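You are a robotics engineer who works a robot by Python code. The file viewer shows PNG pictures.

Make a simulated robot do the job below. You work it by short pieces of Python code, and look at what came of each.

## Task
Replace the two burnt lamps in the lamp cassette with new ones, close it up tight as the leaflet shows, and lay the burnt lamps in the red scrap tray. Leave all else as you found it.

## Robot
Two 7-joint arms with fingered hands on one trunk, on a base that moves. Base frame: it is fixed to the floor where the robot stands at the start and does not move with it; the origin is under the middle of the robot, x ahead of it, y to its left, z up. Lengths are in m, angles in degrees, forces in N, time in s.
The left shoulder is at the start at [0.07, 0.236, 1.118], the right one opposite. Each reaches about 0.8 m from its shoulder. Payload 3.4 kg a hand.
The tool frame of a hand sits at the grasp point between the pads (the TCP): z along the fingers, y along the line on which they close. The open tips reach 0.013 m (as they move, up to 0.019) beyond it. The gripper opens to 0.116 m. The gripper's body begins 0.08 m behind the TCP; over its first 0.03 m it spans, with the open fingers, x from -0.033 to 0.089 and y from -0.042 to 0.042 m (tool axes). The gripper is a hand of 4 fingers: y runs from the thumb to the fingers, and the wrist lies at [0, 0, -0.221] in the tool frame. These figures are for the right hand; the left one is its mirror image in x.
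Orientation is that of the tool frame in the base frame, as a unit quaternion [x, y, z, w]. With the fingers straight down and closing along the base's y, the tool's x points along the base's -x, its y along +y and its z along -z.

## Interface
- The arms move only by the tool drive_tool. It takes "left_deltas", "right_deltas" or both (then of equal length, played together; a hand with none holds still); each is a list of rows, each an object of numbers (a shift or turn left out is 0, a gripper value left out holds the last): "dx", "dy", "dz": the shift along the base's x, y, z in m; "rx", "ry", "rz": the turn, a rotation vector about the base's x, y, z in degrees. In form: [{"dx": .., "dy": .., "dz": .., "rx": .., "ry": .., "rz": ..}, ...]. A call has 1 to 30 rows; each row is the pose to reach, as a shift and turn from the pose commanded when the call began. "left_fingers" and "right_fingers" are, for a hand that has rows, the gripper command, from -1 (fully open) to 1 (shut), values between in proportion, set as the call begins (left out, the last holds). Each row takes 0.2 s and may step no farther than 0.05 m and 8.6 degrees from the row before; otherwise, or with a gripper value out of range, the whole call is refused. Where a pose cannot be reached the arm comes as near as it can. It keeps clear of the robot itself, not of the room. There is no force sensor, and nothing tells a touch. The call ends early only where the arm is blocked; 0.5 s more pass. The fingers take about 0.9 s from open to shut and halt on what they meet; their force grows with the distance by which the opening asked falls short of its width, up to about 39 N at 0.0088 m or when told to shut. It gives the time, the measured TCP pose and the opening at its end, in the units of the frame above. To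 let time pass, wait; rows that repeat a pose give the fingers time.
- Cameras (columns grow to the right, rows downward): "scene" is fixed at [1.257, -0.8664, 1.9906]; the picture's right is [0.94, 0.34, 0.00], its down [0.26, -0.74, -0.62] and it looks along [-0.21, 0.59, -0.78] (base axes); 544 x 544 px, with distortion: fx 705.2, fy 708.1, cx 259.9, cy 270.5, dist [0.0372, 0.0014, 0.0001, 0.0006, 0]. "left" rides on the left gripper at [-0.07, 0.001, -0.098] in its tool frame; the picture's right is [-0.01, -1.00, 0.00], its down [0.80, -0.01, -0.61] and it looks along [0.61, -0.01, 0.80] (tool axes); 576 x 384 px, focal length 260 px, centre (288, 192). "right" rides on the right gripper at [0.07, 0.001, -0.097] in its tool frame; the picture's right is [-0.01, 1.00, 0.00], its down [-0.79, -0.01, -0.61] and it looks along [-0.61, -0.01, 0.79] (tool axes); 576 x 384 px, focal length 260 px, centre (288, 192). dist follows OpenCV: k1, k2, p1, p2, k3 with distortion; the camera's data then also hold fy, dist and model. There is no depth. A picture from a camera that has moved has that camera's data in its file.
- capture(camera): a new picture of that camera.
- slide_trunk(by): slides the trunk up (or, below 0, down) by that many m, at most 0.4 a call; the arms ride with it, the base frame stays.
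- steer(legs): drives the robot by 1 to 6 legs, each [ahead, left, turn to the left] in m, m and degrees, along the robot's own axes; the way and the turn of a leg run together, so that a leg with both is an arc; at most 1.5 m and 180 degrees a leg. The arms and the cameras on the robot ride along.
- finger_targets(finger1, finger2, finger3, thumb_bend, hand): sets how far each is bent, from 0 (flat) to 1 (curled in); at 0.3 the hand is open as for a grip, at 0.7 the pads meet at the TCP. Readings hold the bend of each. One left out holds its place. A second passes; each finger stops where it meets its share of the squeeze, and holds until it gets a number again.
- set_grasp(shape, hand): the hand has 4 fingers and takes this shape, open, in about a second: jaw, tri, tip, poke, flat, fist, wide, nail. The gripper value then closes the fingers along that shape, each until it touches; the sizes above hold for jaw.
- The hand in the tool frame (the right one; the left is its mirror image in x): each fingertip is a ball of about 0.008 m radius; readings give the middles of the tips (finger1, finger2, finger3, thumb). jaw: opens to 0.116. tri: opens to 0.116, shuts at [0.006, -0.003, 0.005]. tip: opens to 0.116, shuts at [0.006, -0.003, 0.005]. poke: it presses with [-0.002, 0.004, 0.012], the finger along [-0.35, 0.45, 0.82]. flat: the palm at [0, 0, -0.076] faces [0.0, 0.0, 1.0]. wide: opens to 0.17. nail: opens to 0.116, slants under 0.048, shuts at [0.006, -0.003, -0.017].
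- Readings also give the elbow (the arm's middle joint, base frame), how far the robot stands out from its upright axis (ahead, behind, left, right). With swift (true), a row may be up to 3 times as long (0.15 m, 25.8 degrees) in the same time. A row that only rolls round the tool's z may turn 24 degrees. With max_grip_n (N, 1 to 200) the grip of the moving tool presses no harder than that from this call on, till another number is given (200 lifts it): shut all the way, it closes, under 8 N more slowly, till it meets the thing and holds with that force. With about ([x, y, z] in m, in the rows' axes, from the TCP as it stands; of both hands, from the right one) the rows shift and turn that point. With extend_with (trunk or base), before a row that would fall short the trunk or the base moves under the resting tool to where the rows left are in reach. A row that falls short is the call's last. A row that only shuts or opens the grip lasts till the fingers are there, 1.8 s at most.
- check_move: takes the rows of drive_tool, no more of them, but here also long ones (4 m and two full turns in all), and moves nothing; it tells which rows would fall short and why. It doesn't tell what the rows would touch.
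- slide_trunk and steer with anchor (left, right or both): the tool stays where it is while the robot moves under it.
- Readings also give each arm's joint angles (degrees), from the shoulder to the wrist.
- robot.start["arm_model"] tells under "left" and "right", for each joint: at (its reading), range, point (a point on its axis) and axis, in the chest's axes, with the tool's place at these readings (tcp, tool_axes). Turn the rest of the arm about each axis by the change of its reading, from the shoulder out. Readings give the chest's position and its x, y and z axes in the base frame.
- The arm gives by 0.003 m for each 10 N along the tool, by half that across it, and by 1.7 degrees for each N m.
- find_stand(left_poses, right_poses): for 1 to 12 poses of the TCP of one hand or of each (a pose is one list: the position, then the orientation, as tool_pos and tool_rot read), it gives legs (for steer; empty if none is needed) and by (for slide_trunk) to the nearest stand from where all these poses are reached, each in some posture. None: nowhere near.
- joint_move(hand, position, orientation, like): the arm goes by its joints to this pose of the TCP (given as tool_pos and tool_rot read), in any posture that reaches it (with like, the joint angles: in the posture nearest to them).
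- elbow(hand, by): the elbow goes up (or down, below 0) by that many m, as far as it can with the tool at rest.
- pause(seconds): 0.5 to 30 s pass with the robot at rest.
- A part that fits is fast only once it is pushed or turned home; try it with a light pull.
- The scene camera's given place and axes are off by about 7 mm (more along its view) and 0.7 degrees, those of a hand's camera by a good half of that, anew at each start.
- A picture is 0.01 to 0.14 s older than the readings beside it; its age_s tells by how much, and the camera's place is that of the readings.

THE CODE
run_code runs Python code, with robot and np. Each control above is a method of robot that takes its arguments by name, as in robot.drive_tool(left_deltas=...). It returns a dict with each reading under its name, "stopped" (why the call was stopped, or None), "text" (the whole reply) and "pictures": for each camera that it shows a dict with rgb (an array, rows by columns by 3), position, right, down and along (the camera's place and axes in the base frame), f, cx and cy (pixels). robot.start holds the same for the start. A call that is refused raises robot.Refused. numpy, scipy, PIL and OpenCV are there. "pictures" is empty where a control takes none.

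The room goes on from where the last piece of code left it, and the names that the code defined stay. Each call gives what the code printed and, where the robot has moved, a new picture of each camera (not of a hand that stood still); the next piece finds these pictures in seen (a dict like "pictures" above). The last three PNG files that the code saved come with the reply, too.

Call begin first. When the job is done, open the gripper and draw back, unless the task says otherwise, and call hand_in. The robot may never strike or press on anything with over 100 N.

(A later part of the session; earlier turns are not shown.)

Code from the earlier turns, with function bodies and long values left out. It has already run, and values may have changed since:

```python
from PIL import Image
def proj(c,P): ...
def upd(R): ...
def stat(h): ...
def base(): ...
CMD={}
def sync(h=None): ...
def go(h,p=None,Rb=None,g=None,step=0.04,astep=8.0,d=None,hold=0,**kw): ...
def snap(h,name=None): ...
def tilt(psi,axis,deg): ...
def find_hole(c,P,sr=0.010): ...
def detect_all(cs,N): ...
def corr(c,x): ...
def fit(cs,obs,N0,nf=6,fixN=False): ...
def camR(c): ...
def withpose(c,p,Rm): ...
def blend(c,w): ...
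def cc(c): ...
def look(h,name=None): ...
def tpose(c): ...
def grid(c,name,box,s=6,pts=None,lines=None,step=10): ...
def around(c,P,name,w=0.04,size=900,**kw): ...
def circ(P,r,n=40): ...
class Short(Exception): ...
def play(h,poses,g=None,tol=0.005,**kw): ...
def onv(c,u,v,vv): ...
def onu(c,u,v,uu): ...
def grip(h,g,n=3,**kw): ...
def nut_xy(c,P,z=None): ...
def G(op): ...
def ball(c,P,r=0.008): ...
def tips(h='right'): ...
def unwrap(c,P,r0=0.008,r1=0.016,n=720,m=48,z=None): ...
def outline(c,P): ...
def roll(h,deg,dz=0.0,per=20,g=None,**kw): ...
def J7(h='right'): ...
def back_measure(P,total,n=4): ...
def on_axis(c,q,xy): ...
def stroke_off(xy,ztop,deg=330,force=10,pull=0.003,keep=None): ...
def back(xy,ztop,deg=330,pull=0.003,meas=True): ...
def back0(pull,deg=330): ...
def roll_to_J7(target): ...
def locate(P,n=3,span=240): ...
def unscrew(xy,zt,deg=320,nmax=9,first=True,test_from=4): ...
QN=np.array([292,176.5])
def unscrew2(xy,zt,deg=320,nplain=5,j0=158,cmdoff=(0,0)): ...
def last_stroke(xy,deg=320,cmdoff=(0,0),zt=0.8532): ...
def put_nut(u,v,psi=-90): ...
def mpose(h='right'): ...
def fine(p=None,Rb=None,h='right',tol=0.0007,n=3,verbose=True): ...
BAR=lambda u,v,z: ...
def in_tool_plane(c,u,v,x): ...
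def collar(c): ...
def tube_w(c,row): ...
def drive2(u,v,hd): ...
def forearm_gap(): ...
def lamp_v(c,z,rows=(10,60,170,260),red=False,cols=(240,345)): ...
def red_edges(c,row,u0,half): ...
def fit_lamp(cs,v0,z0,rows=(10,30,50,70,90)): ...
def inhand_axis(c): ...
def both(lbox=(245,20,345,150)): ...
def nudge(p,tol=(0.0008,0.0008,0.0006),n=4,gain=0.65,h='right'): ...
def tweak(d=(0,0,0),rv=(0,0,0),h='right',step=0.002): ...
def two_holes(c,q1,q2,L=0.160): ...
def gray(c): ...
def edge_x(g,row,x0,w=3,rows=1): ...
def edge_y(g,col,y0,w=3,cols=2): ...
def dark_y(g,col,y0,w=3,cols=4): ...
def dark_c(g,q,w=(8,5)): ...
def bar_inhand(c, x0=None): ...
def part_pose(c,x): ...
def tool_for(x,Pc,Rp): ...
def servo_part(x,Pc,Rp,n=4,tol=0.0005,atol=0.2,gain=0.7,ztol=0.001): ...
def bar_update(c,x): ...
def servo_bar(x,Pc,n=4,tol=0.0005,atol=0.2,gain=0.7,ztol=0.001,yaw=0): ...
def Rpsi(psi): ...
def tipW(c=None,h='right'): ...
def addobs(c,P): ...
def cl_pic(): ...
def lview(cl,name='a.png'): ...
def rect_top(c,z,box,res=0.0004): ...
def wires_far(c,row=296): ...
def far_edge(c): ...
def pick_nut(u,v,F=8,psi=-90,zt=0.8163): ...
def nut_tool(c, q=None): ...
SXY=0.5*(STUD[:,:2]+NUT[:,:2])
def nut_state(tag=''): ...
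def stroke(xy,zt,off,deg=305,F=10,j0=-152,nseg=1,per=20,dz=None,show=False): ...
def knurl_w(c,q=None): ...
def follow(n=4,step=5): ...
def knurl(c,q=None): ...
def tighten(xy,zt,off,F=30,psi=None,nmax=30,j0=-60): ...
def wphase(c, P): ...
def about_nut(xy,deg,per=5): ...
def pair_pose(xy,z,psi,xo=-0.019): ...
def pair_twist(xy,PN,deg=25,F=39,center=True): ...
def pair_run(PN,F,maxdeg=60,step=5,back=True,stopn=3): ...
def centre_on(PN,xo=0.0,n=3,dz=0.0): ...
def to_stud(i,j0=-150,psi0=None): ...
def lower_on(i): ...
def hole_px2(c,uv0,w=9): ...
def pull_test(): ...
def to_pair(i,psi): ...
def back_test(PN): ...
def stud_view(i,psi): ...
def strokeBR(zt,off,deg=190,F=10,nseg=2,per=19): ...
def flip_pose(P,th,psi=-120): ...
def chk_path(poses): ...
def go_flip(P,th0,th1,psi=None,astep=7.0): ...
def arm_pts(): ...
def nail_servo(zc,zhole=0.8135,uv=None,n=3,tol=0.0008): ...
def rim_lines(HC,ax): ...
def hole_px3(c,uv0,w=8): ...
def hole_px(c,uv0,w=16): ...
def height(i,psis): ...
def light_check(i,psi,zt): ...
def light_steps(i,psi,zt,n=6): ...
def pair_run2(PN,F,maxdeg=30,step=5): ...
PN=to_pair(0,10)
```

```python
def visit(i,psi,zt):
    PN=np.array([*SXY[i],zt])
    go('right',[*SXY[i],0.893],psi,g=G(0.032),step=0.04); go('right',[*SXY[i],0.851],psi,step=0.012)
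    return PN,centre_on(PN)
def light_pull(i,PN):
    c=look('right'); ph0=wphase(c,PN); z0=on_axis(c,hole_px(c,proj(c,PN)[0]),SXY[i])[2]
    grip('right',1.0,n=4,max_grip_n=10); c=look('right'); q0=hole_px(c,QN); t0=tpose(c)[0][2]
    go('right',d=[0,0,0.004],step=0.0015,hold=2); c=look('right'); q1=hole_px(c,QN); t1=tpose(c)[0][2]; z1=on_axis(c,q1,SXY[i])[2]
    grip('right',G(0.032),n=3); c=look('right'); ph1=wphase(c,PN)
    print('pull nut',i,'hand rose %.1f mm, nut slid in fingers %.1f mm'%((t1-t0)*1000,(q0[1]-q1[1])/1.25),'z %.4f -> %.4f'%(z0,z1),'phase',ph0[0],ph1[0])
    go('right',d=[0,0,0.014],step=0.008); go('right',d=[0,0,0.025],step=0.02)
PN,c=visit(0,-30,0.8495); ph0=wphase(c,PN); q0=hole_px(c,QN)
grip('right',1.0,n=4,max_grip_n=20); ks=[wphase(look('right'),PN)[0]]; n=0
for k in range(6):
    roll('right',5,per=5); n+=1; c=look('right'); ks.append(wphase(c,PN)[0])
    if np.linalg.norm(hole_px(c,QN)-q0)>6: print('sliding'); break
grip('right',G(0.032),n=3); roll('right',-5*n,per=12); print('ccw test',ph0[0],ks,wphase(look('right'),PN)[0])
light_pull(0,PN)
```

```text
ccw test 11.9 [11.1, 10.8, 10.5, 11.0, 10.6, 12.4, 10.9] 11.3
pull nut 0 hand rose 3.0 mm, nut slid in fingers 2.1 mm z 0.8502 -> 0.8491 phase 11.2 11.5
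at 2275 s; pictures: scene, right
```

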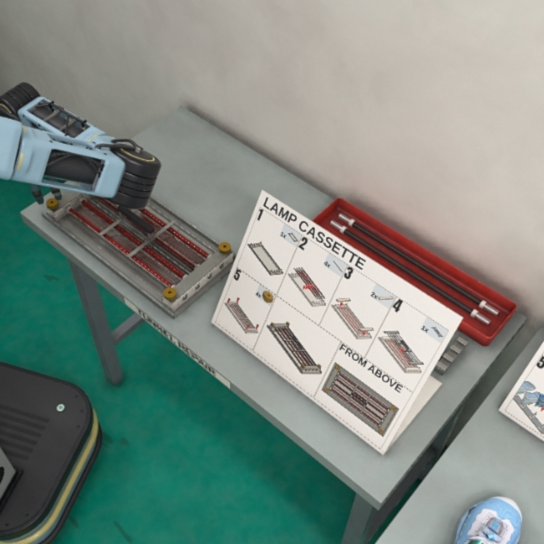

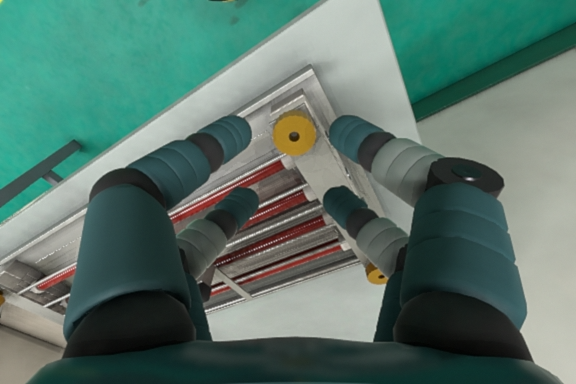

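```python
PN,c=visit(1,0,0.8493); light_pull(1,PN)
go('right',d=[0,0,0.01],step=0.02)
PN,c=visit(2,-20,0.849); light_pull(2,PN)
PN,c=visit(3,-60,0.849); light_pull(3,PN)
go('right',[0.33,0.10,0.93],-30,step=0.04)
grip('right',G(0.09),n=3)
go('right',[0.257,0.10,0.96],0,step=0.03); c=look('right','final_over'); stat('right')
Image.fromarray(c['rgb']).resize((1152,768),Image.BICUBIC).save('a.png')
```

```text
pull nut 1 hand rose 3.8 mm, nut slid in fingers 3.4 mm z 0.8487 -> 0.8496 phase 9.4 9.2
pull nut 2 hand rose 3.2 mm, nut slid in fingers 2.7 mm z 0.8497 -> 0.8515 phase 4.5 4.4
pull nut 3 hand rose 3.1 mm, nut slid in fingers 2.2 mm z 0.8497 -> 0.8505 phase 12.9 13.1
right p [0.257  0.0995 0.9606] psi 0.0 z [ 0.002 -0.004 -1.   ] open 0.0903 J [36.5, 93.1, -56.8, 134.3, 77.4, -74.0, -22.5] elb [ 0.514 -0.038  1.274] stop None
at 2314 s; pictures: scene, right, a.png
```

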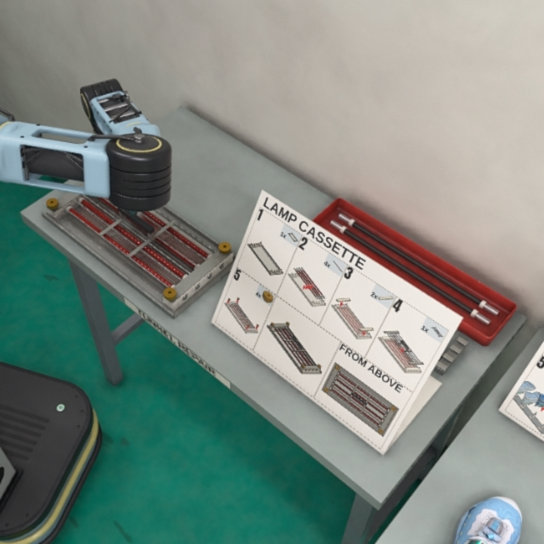

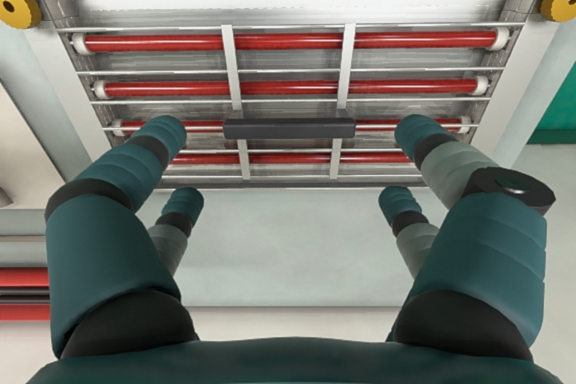

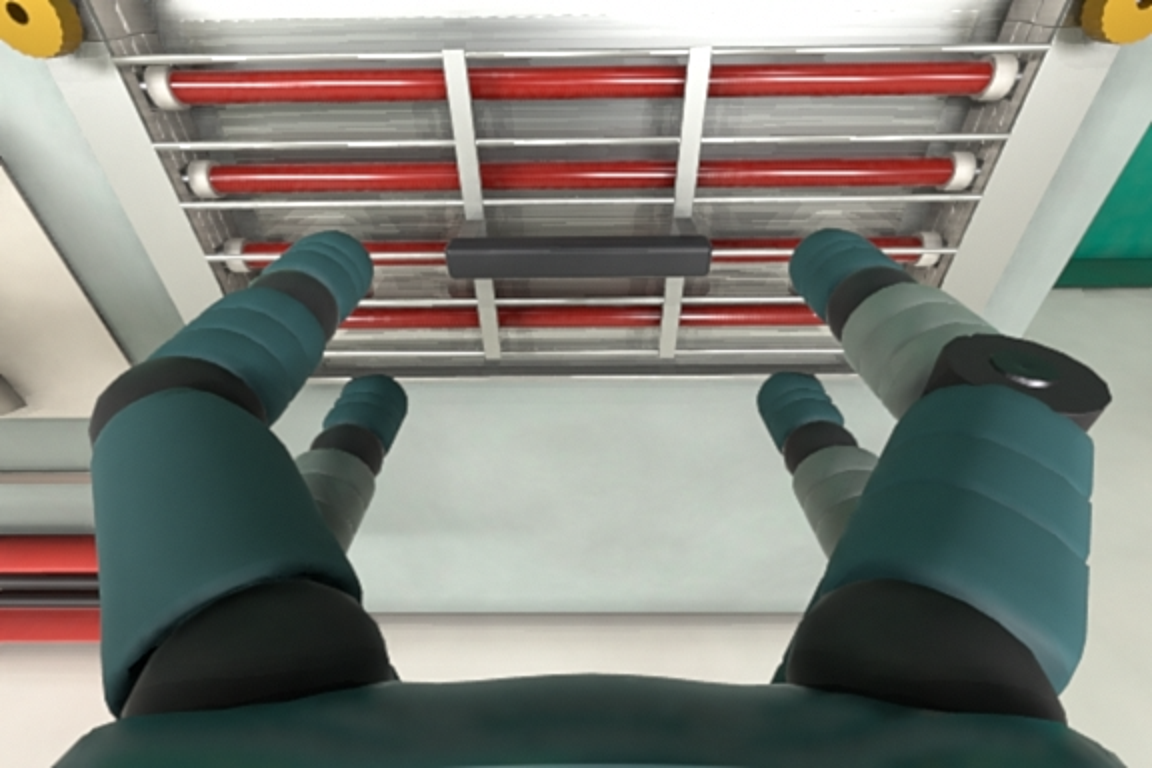

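```python
R=upd(robot.slide_trunk(by=0.06)); sync()
R=upd(robot.steer(legs=[[-0.30,0,0]])); print(R['stopped']); sync(); base(); stat('right')
c=look('right'); Image.fromarray(c['rgb']).resize((1152,768),Image.BICUBIC).save('b.png')
s1=snap('scene')['rgb']; s0=robot.start['pictures']['scene']['rgb']
Image.fromarray(np.vstack([np.array(Image.fromarray(s[90:470,10:544]).resize((1068,760),Image.BICUBIC)) for s in (s0,s1)])).save('a.png')
```

```text
None
base [ 0.2001 -0.5971  0.    ] 113.8 chest [ 0.2029 -0.6005  1.3333] [-0.84, 0.1]
right p [ 0.3789 -0.1778  1.0233] psi -0.0 z [-0.001  0.003 -1.   ] open 0.0903 J [37.6, 93.0, -57.9, 134.1, 77.4, -74.0, -22.5] elb [ 0.634 -0.312  1.337] stop None
at 2317 s; pictures: scene, right, left, b.png, a.png
```

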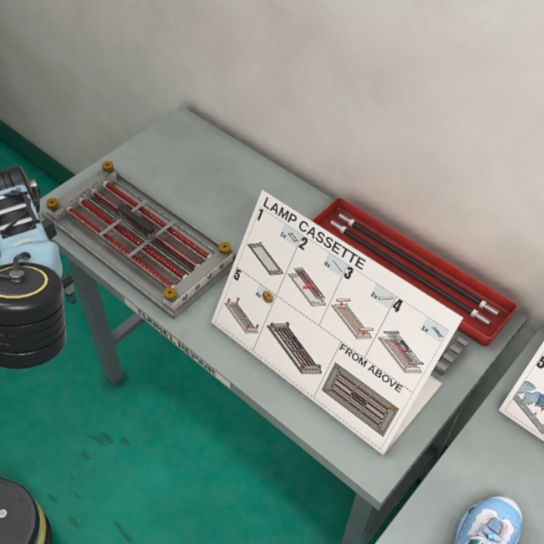

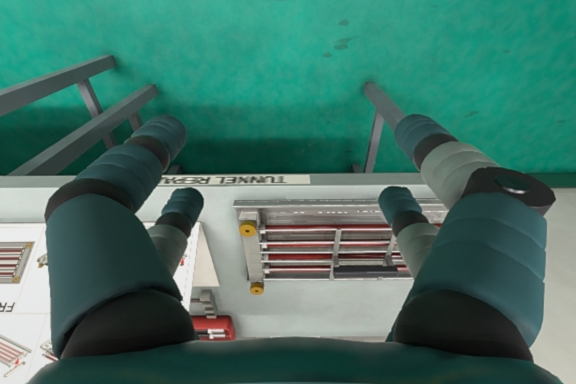

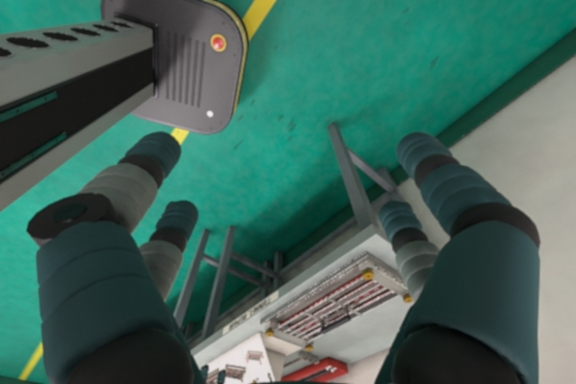

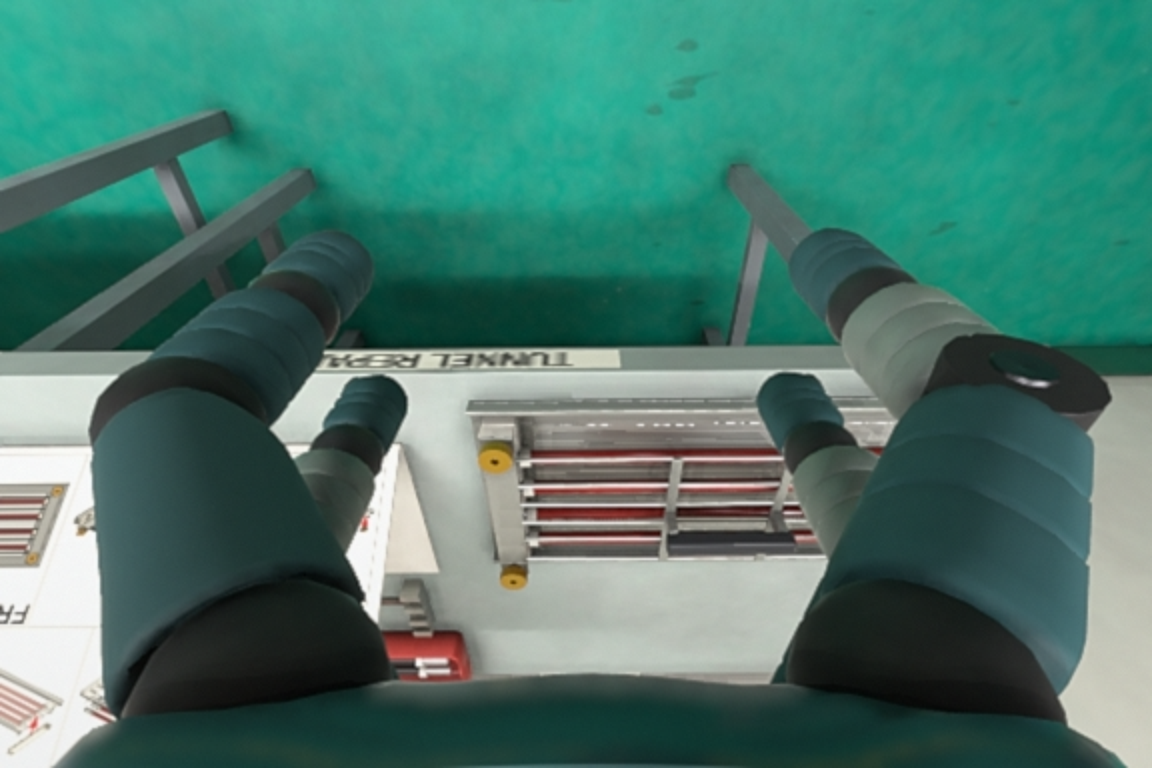

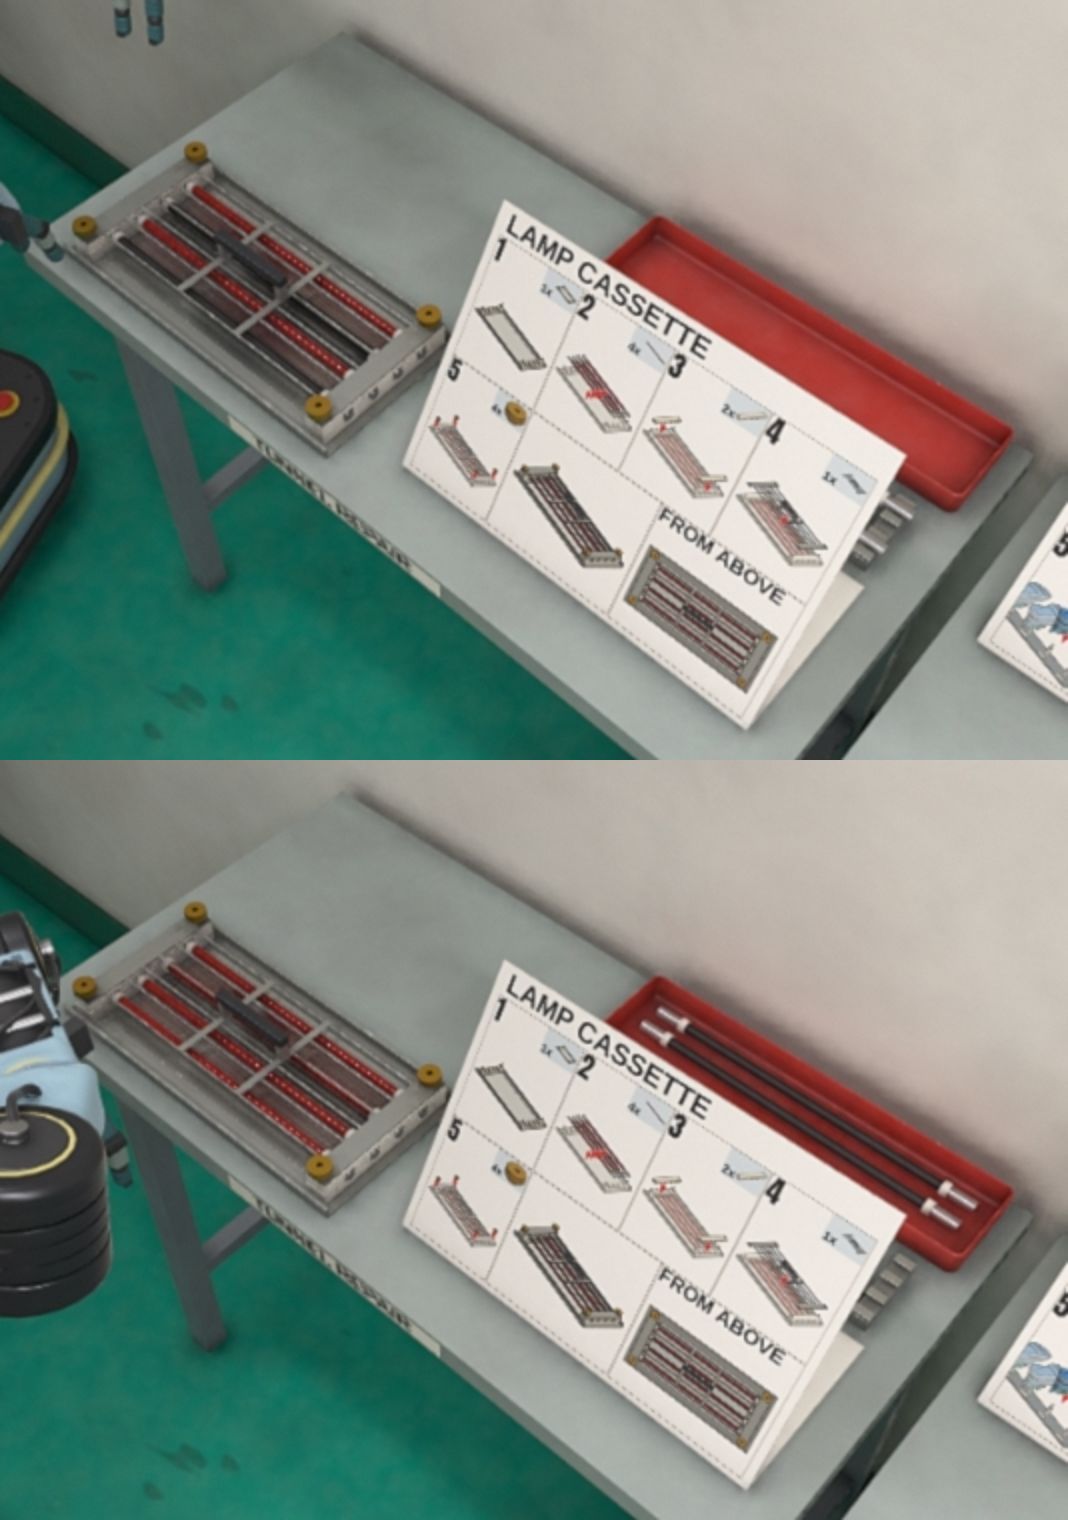

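Request:
hand_in()

```text
Handed in.
```

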